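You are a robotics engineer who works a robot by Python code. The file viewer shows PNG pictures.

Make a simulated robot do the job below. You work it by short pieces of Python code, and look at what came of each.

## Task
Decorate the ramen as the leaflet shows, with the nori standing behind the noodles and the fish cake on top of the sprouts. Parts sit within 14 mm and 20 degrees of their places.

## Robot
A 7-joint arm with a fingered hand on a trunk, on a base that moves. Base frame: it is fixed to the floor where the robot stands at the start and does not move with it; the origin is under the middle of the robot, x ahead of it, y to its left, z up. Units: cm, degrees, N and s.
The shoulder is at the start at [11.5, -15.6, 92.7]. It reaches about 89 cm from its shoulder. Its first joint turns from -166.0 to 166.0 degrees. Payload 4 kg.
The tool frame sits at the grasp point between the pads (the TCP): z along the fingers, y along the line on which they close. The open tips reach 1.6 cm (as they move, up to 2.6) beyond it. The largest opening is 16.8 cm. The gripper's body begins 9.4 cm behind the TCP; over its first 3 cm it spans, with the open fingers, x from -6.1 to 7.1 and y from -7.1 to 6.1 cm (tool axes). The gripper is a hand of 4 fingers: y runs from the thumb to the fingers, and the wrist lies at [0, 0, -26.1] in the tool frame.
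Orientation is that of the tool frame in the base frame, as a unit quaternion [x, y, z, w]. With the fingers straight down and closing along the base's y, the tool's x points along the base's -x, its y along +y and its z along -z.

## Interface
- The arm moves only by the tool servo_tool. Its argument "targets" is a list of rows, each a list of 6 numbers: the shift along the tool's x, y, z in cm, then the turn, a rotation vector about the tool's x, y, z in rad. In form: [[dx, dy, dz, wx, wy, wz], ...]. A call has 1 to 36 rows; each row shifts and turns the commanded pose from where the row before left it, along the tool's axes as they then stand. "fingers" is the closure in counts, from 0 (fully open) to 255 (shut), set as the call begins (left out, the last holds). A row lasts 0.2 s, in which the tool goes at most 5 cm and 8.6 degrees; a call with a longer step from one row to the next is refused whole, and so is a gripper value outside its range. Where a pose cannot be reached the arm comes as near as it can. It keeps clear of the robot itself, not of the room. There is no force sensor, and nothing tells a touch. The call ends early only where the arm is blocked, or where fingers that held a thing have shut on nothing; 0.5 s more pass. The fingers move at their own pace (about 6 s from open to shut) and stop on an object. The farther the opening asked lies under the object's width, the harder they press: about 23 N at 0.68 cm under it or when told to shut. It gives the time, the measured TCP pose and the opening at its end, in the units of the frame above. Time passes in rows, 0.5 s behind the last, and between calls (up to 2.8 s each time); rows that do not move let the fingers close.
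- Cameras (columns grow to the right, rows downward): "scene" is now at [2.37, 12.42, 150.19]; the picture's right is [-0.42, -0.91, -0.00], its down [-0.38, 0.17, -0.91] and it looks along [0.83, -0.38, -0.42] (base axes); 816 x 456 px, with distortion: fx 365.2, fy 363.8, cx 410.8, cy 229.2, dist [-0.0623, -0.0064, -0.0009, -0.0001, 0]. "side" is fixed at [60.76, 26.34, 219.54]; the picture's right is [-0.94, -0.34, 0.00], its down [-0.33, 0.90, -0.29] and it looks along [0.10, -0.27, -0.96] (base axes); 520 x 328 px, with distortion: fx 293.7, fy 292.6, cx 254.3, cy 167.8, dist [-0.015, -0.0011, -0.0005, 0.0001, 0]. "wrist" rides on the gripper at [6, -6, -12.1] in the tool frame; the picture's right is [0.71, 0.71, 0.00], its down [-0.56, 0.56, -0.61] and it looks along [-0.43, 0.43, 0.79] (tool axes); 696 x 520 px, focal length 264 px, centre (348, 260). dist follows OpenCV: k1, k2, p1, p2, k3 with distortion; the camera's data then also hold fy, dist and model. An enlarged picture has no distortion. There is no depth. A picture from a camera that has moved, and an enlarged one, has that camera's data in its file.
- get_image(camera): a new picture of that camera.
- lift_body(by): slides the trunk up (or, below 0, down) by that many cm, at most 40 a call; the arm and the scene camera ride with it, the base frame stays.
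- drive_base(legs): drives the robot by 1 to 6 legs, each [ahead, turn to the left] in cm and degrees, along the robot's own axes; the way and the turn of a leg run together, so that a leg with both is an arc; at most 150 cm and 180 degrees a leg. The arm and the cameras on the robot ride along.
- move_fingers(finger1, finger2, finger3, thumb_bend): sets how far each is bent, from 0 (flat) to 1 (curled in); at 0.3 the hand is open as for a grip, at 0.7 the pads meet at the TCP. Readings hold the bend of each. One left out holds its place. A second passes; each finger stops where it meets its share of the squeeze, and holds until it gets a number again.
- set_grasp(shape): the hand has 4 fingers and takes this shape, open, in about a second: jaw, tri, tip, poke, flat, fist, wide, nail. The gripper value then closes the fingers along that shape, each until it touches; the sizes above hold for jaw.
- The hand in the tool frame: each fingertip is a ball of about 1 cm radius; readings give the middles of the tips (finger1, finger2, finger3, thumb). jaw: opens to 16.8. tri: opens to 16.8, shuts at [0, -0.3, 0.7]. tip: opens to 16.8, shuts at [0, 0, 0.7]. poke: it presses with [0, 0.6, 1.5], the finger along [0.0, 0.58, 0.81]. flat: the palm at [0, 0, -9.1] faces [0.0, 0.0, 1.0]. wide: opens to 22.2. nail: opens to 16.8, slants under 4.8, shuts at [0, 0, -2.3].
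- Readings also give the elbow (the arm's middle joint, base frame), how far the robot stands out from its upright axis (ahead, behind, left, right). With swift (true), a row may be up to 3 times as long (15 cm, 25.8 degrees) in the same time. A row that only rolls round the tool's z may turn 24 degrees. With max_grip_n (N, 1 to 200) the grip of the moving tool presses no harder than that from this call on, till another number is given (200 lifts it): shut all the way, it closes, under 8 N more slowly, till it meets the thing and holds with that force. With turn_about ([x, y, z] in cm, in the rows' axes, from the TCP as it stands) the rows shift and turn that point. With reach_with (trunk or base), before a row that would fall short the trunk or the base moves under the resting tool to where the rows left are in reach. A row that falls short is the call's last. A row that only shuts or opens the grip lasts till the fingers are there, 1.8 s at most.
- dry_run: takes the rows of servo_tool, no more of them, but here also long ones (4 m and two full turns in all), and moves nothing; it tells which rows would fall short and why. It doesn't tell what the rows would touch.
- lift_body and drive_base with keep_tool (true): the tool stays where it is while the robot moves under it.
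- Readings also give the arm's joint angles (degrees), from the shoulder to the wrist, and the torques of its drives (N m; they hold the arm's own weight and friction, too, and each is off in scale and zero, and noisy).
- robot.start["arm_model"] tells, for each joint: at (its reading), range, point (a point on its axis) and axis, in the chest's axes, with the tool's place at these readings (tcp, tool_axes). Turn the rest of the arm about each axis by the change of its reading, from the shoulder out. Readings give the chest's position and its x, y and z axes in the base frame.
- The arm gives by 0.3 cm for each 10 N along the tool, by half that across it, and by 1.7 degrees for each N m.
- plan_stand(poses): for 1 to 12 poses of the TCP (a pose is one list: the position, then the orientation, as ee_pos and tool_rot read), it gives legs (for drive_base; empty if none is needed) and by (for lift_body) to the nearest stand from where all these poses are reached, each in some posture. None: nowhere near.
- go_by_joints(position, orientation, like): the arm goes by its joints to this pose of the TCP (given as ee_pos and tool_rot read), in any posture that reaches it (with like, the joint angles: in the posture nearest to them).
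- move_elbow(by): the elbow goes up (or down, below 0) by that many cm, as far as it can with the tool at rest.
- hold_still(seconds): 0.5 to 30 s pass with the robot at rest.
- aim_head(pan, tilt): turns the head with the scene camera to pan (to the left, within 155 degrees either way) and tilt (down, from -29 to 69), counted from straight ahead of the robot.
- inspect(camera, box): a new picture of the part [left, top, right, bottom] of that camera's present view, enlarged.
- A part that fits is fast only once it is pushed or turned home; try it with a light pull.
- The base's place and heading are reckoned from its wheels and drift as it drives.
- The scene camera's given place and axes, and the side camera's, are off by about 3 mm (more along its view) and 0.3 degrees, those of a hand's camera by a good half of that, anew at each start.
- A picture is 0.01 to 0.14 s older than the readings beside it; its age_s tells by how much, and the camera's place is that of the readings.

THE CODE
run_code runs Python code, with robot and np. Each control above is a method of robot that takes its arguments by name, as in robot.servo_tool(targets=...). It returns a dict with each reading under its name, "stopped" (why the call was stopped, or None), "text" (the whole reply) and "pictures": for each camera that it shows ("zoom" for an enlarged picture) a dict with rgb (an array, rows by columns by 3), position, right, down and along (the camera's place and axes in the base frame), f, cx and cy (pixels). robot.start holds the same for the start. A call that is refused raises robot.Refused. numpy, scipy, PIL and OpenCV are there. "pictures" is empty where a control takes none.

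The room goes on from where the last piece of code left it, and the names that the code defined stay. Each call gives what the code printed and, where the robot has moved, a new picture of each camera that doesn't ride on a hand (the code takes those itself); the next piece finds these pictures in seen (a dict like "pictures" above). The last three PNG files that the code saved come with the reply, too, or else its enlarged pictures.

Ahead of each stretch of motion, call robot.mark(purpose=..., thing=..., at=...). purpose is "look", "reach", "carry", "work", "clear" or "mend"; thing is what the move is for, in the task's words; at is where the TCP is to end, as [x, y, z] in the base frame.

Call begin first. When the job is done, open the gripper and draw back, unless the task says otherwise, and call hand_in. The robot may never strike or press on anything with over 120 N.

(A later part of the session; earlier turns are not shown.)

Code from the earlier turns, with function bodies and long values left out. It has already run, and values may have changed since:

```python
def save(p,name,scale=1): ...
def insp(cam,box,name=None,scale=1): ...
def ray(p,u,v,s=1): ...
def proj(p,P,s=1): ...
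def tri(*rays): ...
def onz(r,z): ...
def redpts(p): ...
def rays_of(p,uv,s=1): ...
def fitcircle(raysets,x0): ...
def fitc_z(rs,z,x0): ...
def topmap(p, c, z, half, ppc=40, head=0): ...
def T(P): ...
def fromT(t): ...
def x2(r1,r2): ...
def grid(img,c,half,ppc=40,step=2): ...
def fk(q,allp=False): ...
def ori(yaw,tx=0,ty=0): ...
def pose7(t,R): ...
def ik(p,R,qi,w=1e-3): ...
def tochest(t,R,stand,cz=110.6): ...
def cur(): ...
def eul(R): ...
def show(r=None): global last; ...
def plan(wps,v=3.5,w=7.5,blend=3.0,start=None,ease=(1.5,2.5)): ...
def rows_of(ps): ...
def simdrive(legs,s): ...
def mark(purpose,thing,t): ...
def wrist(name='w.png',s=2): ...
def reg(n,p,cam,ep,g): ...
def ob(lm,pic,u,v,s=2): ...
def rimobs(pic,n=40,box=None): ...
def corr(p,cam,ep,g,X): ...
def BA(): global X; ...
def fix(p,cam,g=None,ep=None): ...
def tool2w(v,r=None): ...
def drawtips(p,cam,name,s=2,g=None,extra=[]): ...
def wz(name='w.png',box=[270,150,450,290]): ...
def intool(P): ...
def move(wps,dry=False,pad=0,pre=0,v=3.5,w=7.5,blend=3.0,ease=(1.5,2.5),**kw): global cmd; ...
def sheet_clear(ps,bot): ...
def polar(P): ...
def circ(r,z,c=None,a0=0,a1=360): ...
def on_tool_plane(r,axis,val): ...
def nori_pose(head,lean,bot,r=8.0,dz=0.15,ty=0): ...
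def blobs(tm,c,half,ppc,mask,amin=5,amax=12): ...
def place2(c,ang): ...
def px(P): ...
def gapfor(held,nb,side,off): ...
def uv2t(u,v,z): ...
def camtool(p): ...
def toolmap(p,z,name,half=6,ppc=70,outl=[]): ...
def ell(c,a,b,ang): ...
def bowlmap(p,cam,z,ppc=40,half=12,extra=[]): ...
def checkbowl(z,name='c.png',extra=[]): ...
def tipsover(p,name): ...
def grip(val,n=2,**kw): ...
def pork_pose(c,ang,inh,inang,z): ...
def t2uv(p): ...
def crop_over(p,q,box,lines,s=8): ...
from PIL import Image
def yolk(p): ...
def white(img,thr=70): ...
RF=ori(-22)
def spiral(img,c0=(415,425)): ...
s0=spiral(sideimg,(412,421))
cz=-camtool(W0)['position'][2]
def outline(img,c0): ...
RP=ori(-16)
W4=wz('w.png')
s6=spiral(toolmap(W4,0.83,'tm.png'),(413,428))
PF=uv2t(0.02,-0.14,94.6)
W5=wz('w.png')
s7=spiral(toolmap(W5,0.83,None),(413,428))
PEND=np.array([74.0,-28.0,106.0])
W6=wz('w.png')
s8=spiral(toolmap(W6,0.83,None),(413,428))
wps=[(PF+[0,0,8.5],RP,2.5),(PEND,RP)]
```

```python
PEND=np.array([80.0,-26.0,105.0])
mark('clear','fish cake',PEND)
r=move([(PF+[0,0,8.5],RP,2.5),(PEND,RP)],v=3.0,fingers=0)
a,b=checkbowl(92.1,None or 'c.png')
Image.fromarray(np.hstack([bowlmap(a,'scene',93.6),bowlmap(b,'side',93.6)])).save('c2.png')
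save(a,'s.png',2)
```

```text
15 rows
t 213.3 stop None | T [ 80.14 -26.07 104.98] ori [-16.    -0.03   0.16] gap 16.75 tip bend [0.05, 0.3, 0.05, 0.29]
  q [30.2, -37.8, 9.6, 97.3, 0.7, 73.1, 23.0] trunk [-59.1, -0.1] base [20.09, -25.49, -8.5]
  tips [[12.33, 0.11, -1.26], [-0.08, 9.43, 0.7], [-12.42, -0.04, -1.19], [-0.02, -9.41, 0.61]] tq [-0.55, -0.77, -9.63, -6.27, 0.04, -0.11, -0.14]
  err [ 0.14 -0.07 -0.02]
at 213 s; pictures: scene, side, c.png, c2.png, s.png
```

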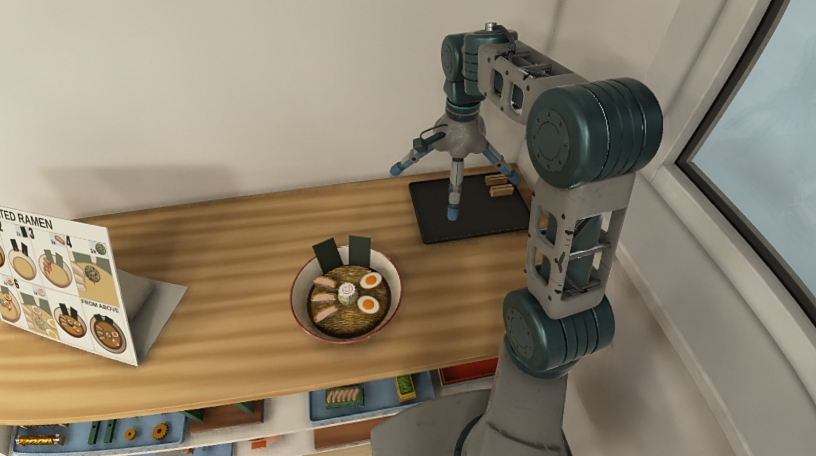

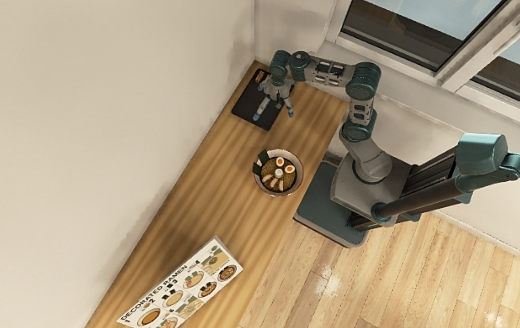

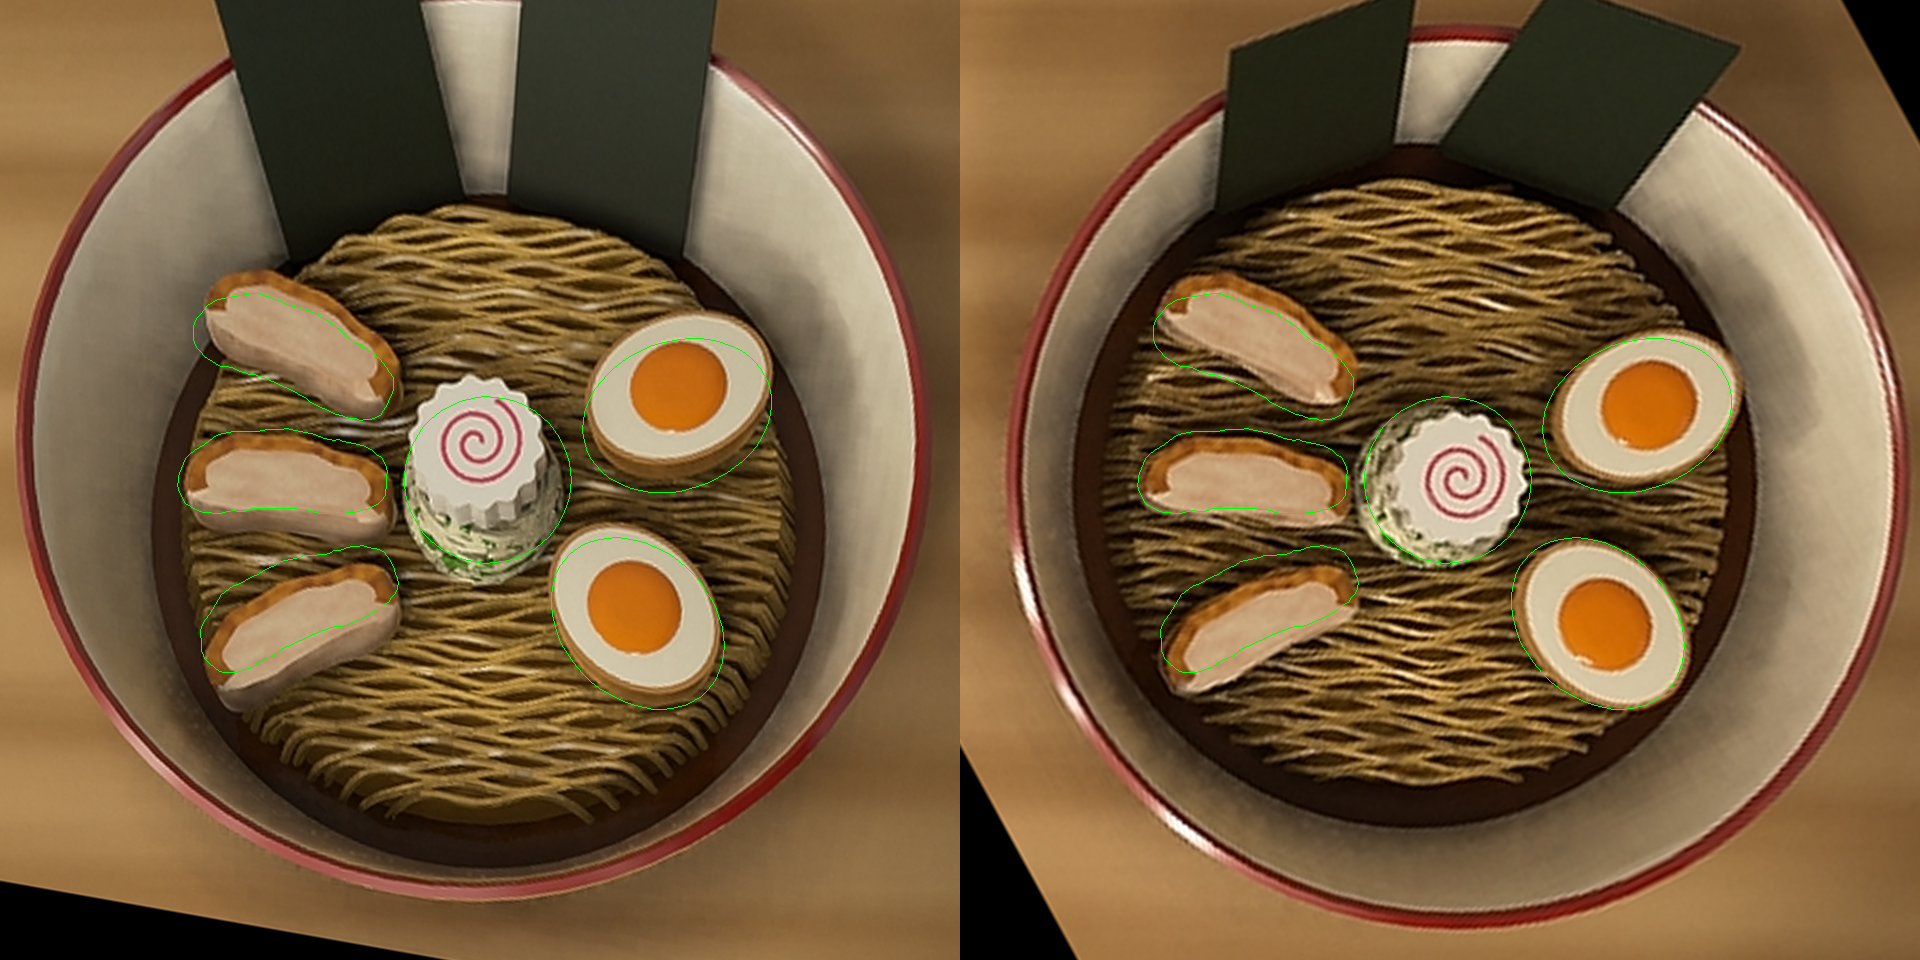

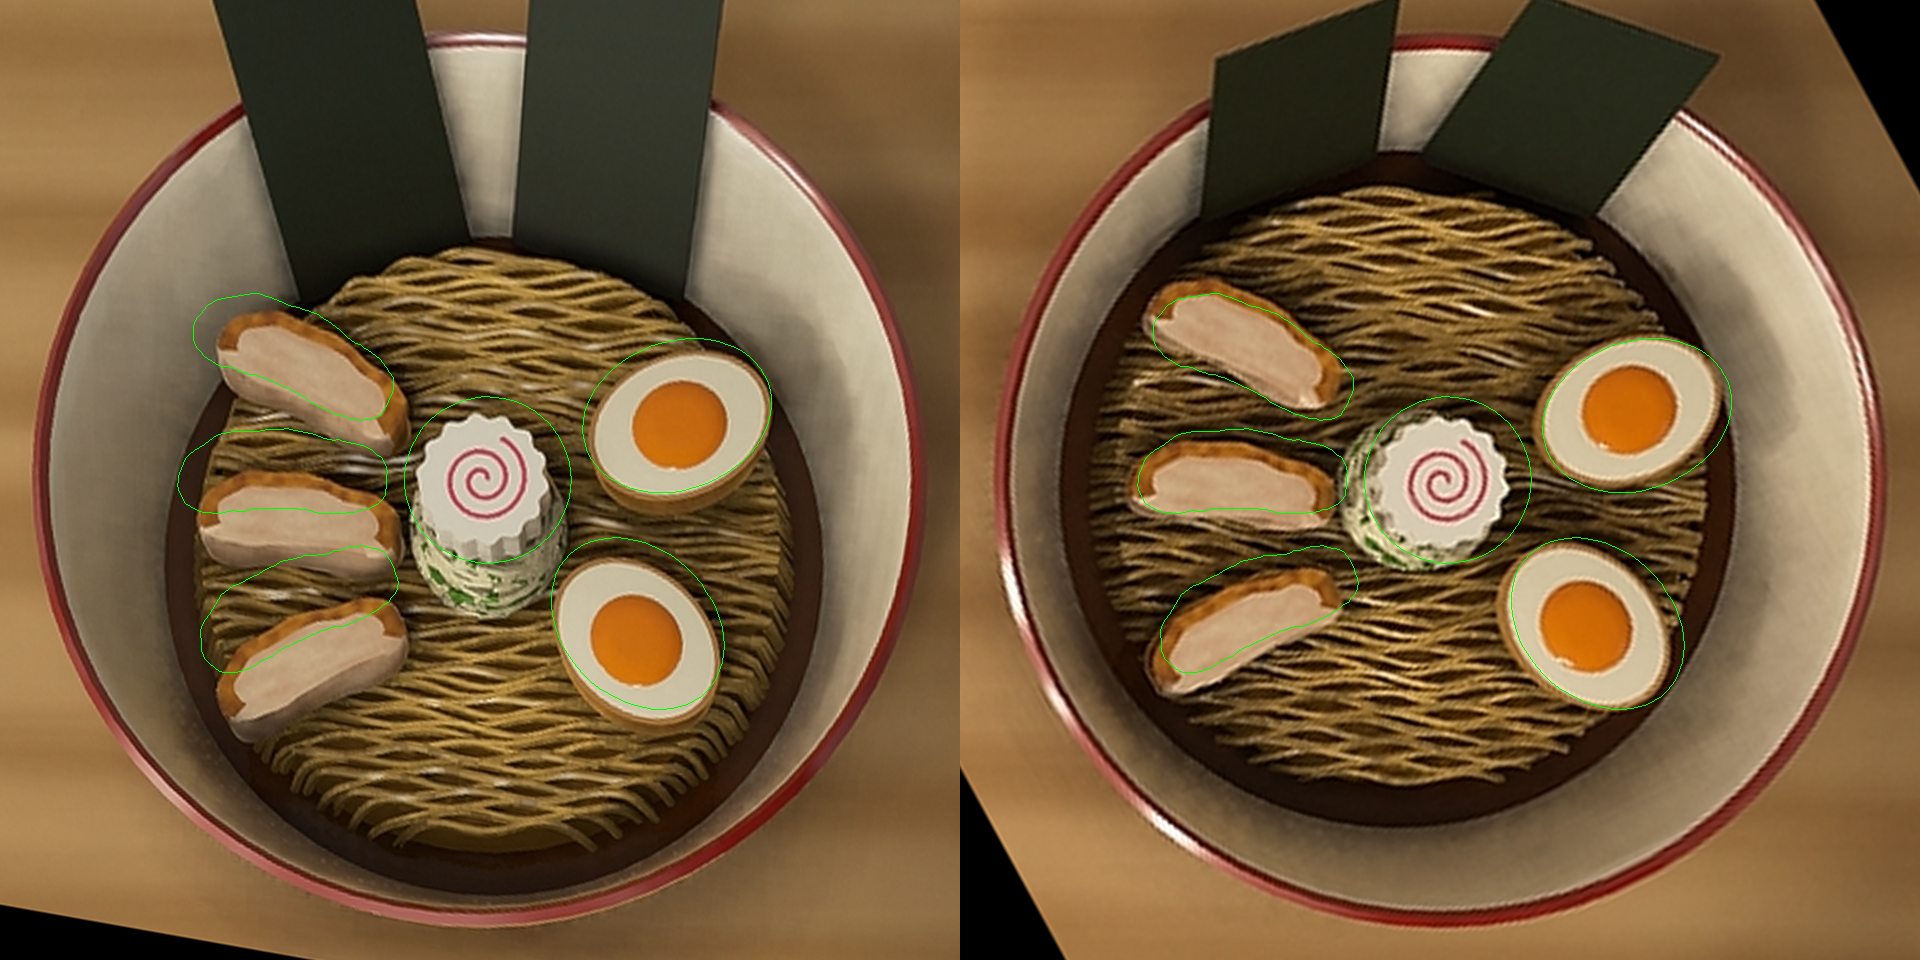

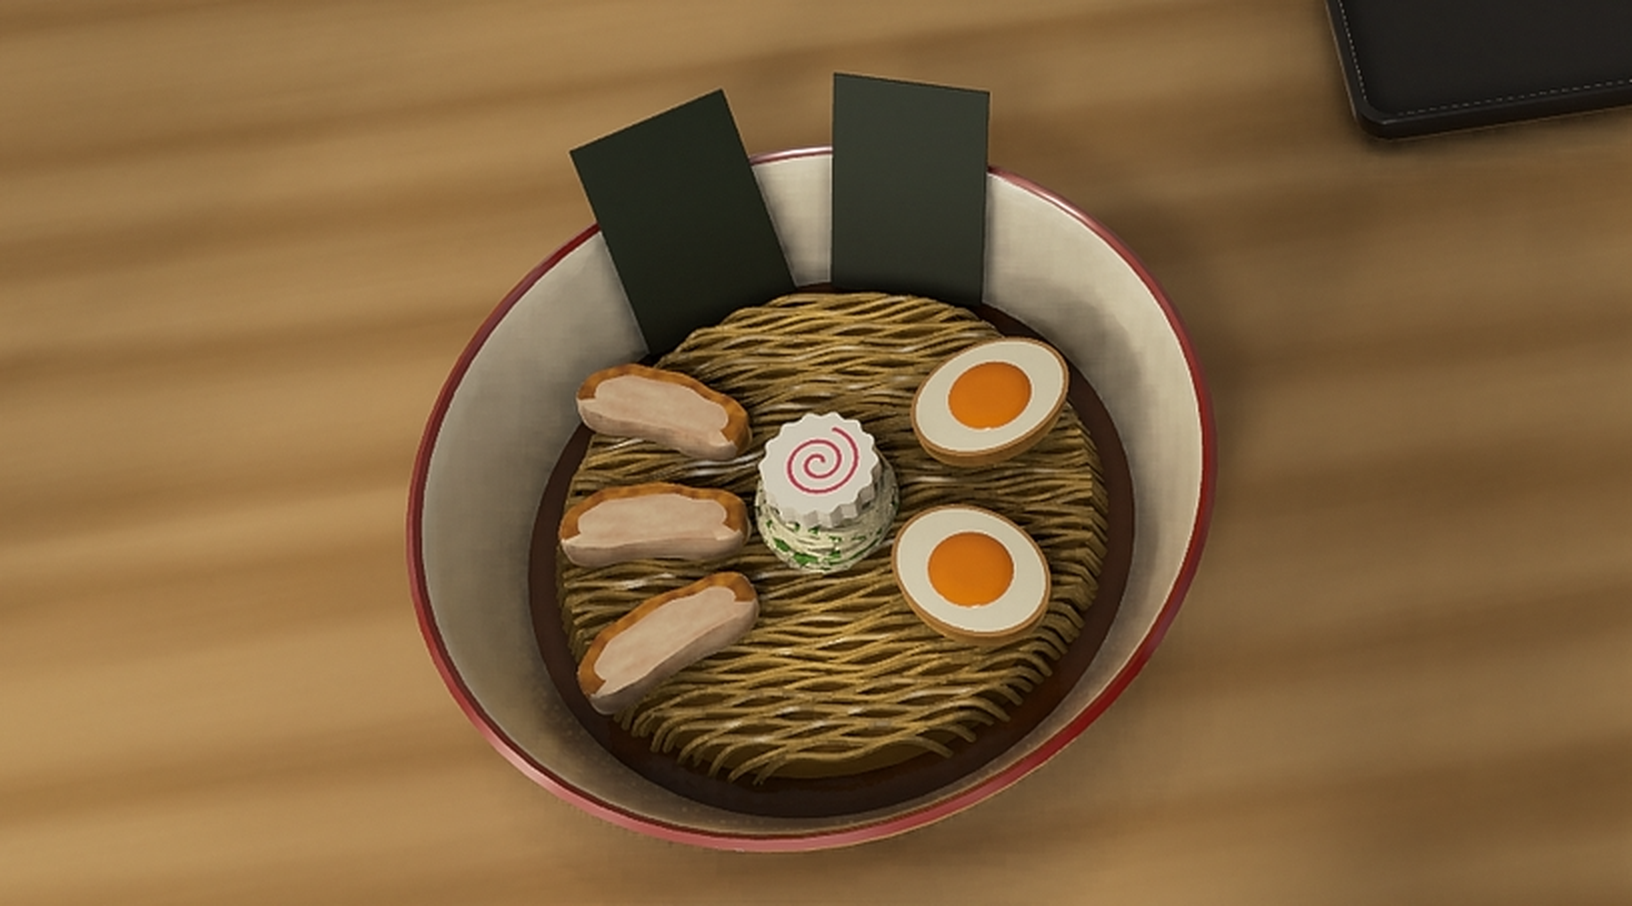

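Request:
hand_in()

```text
Handed in.
```

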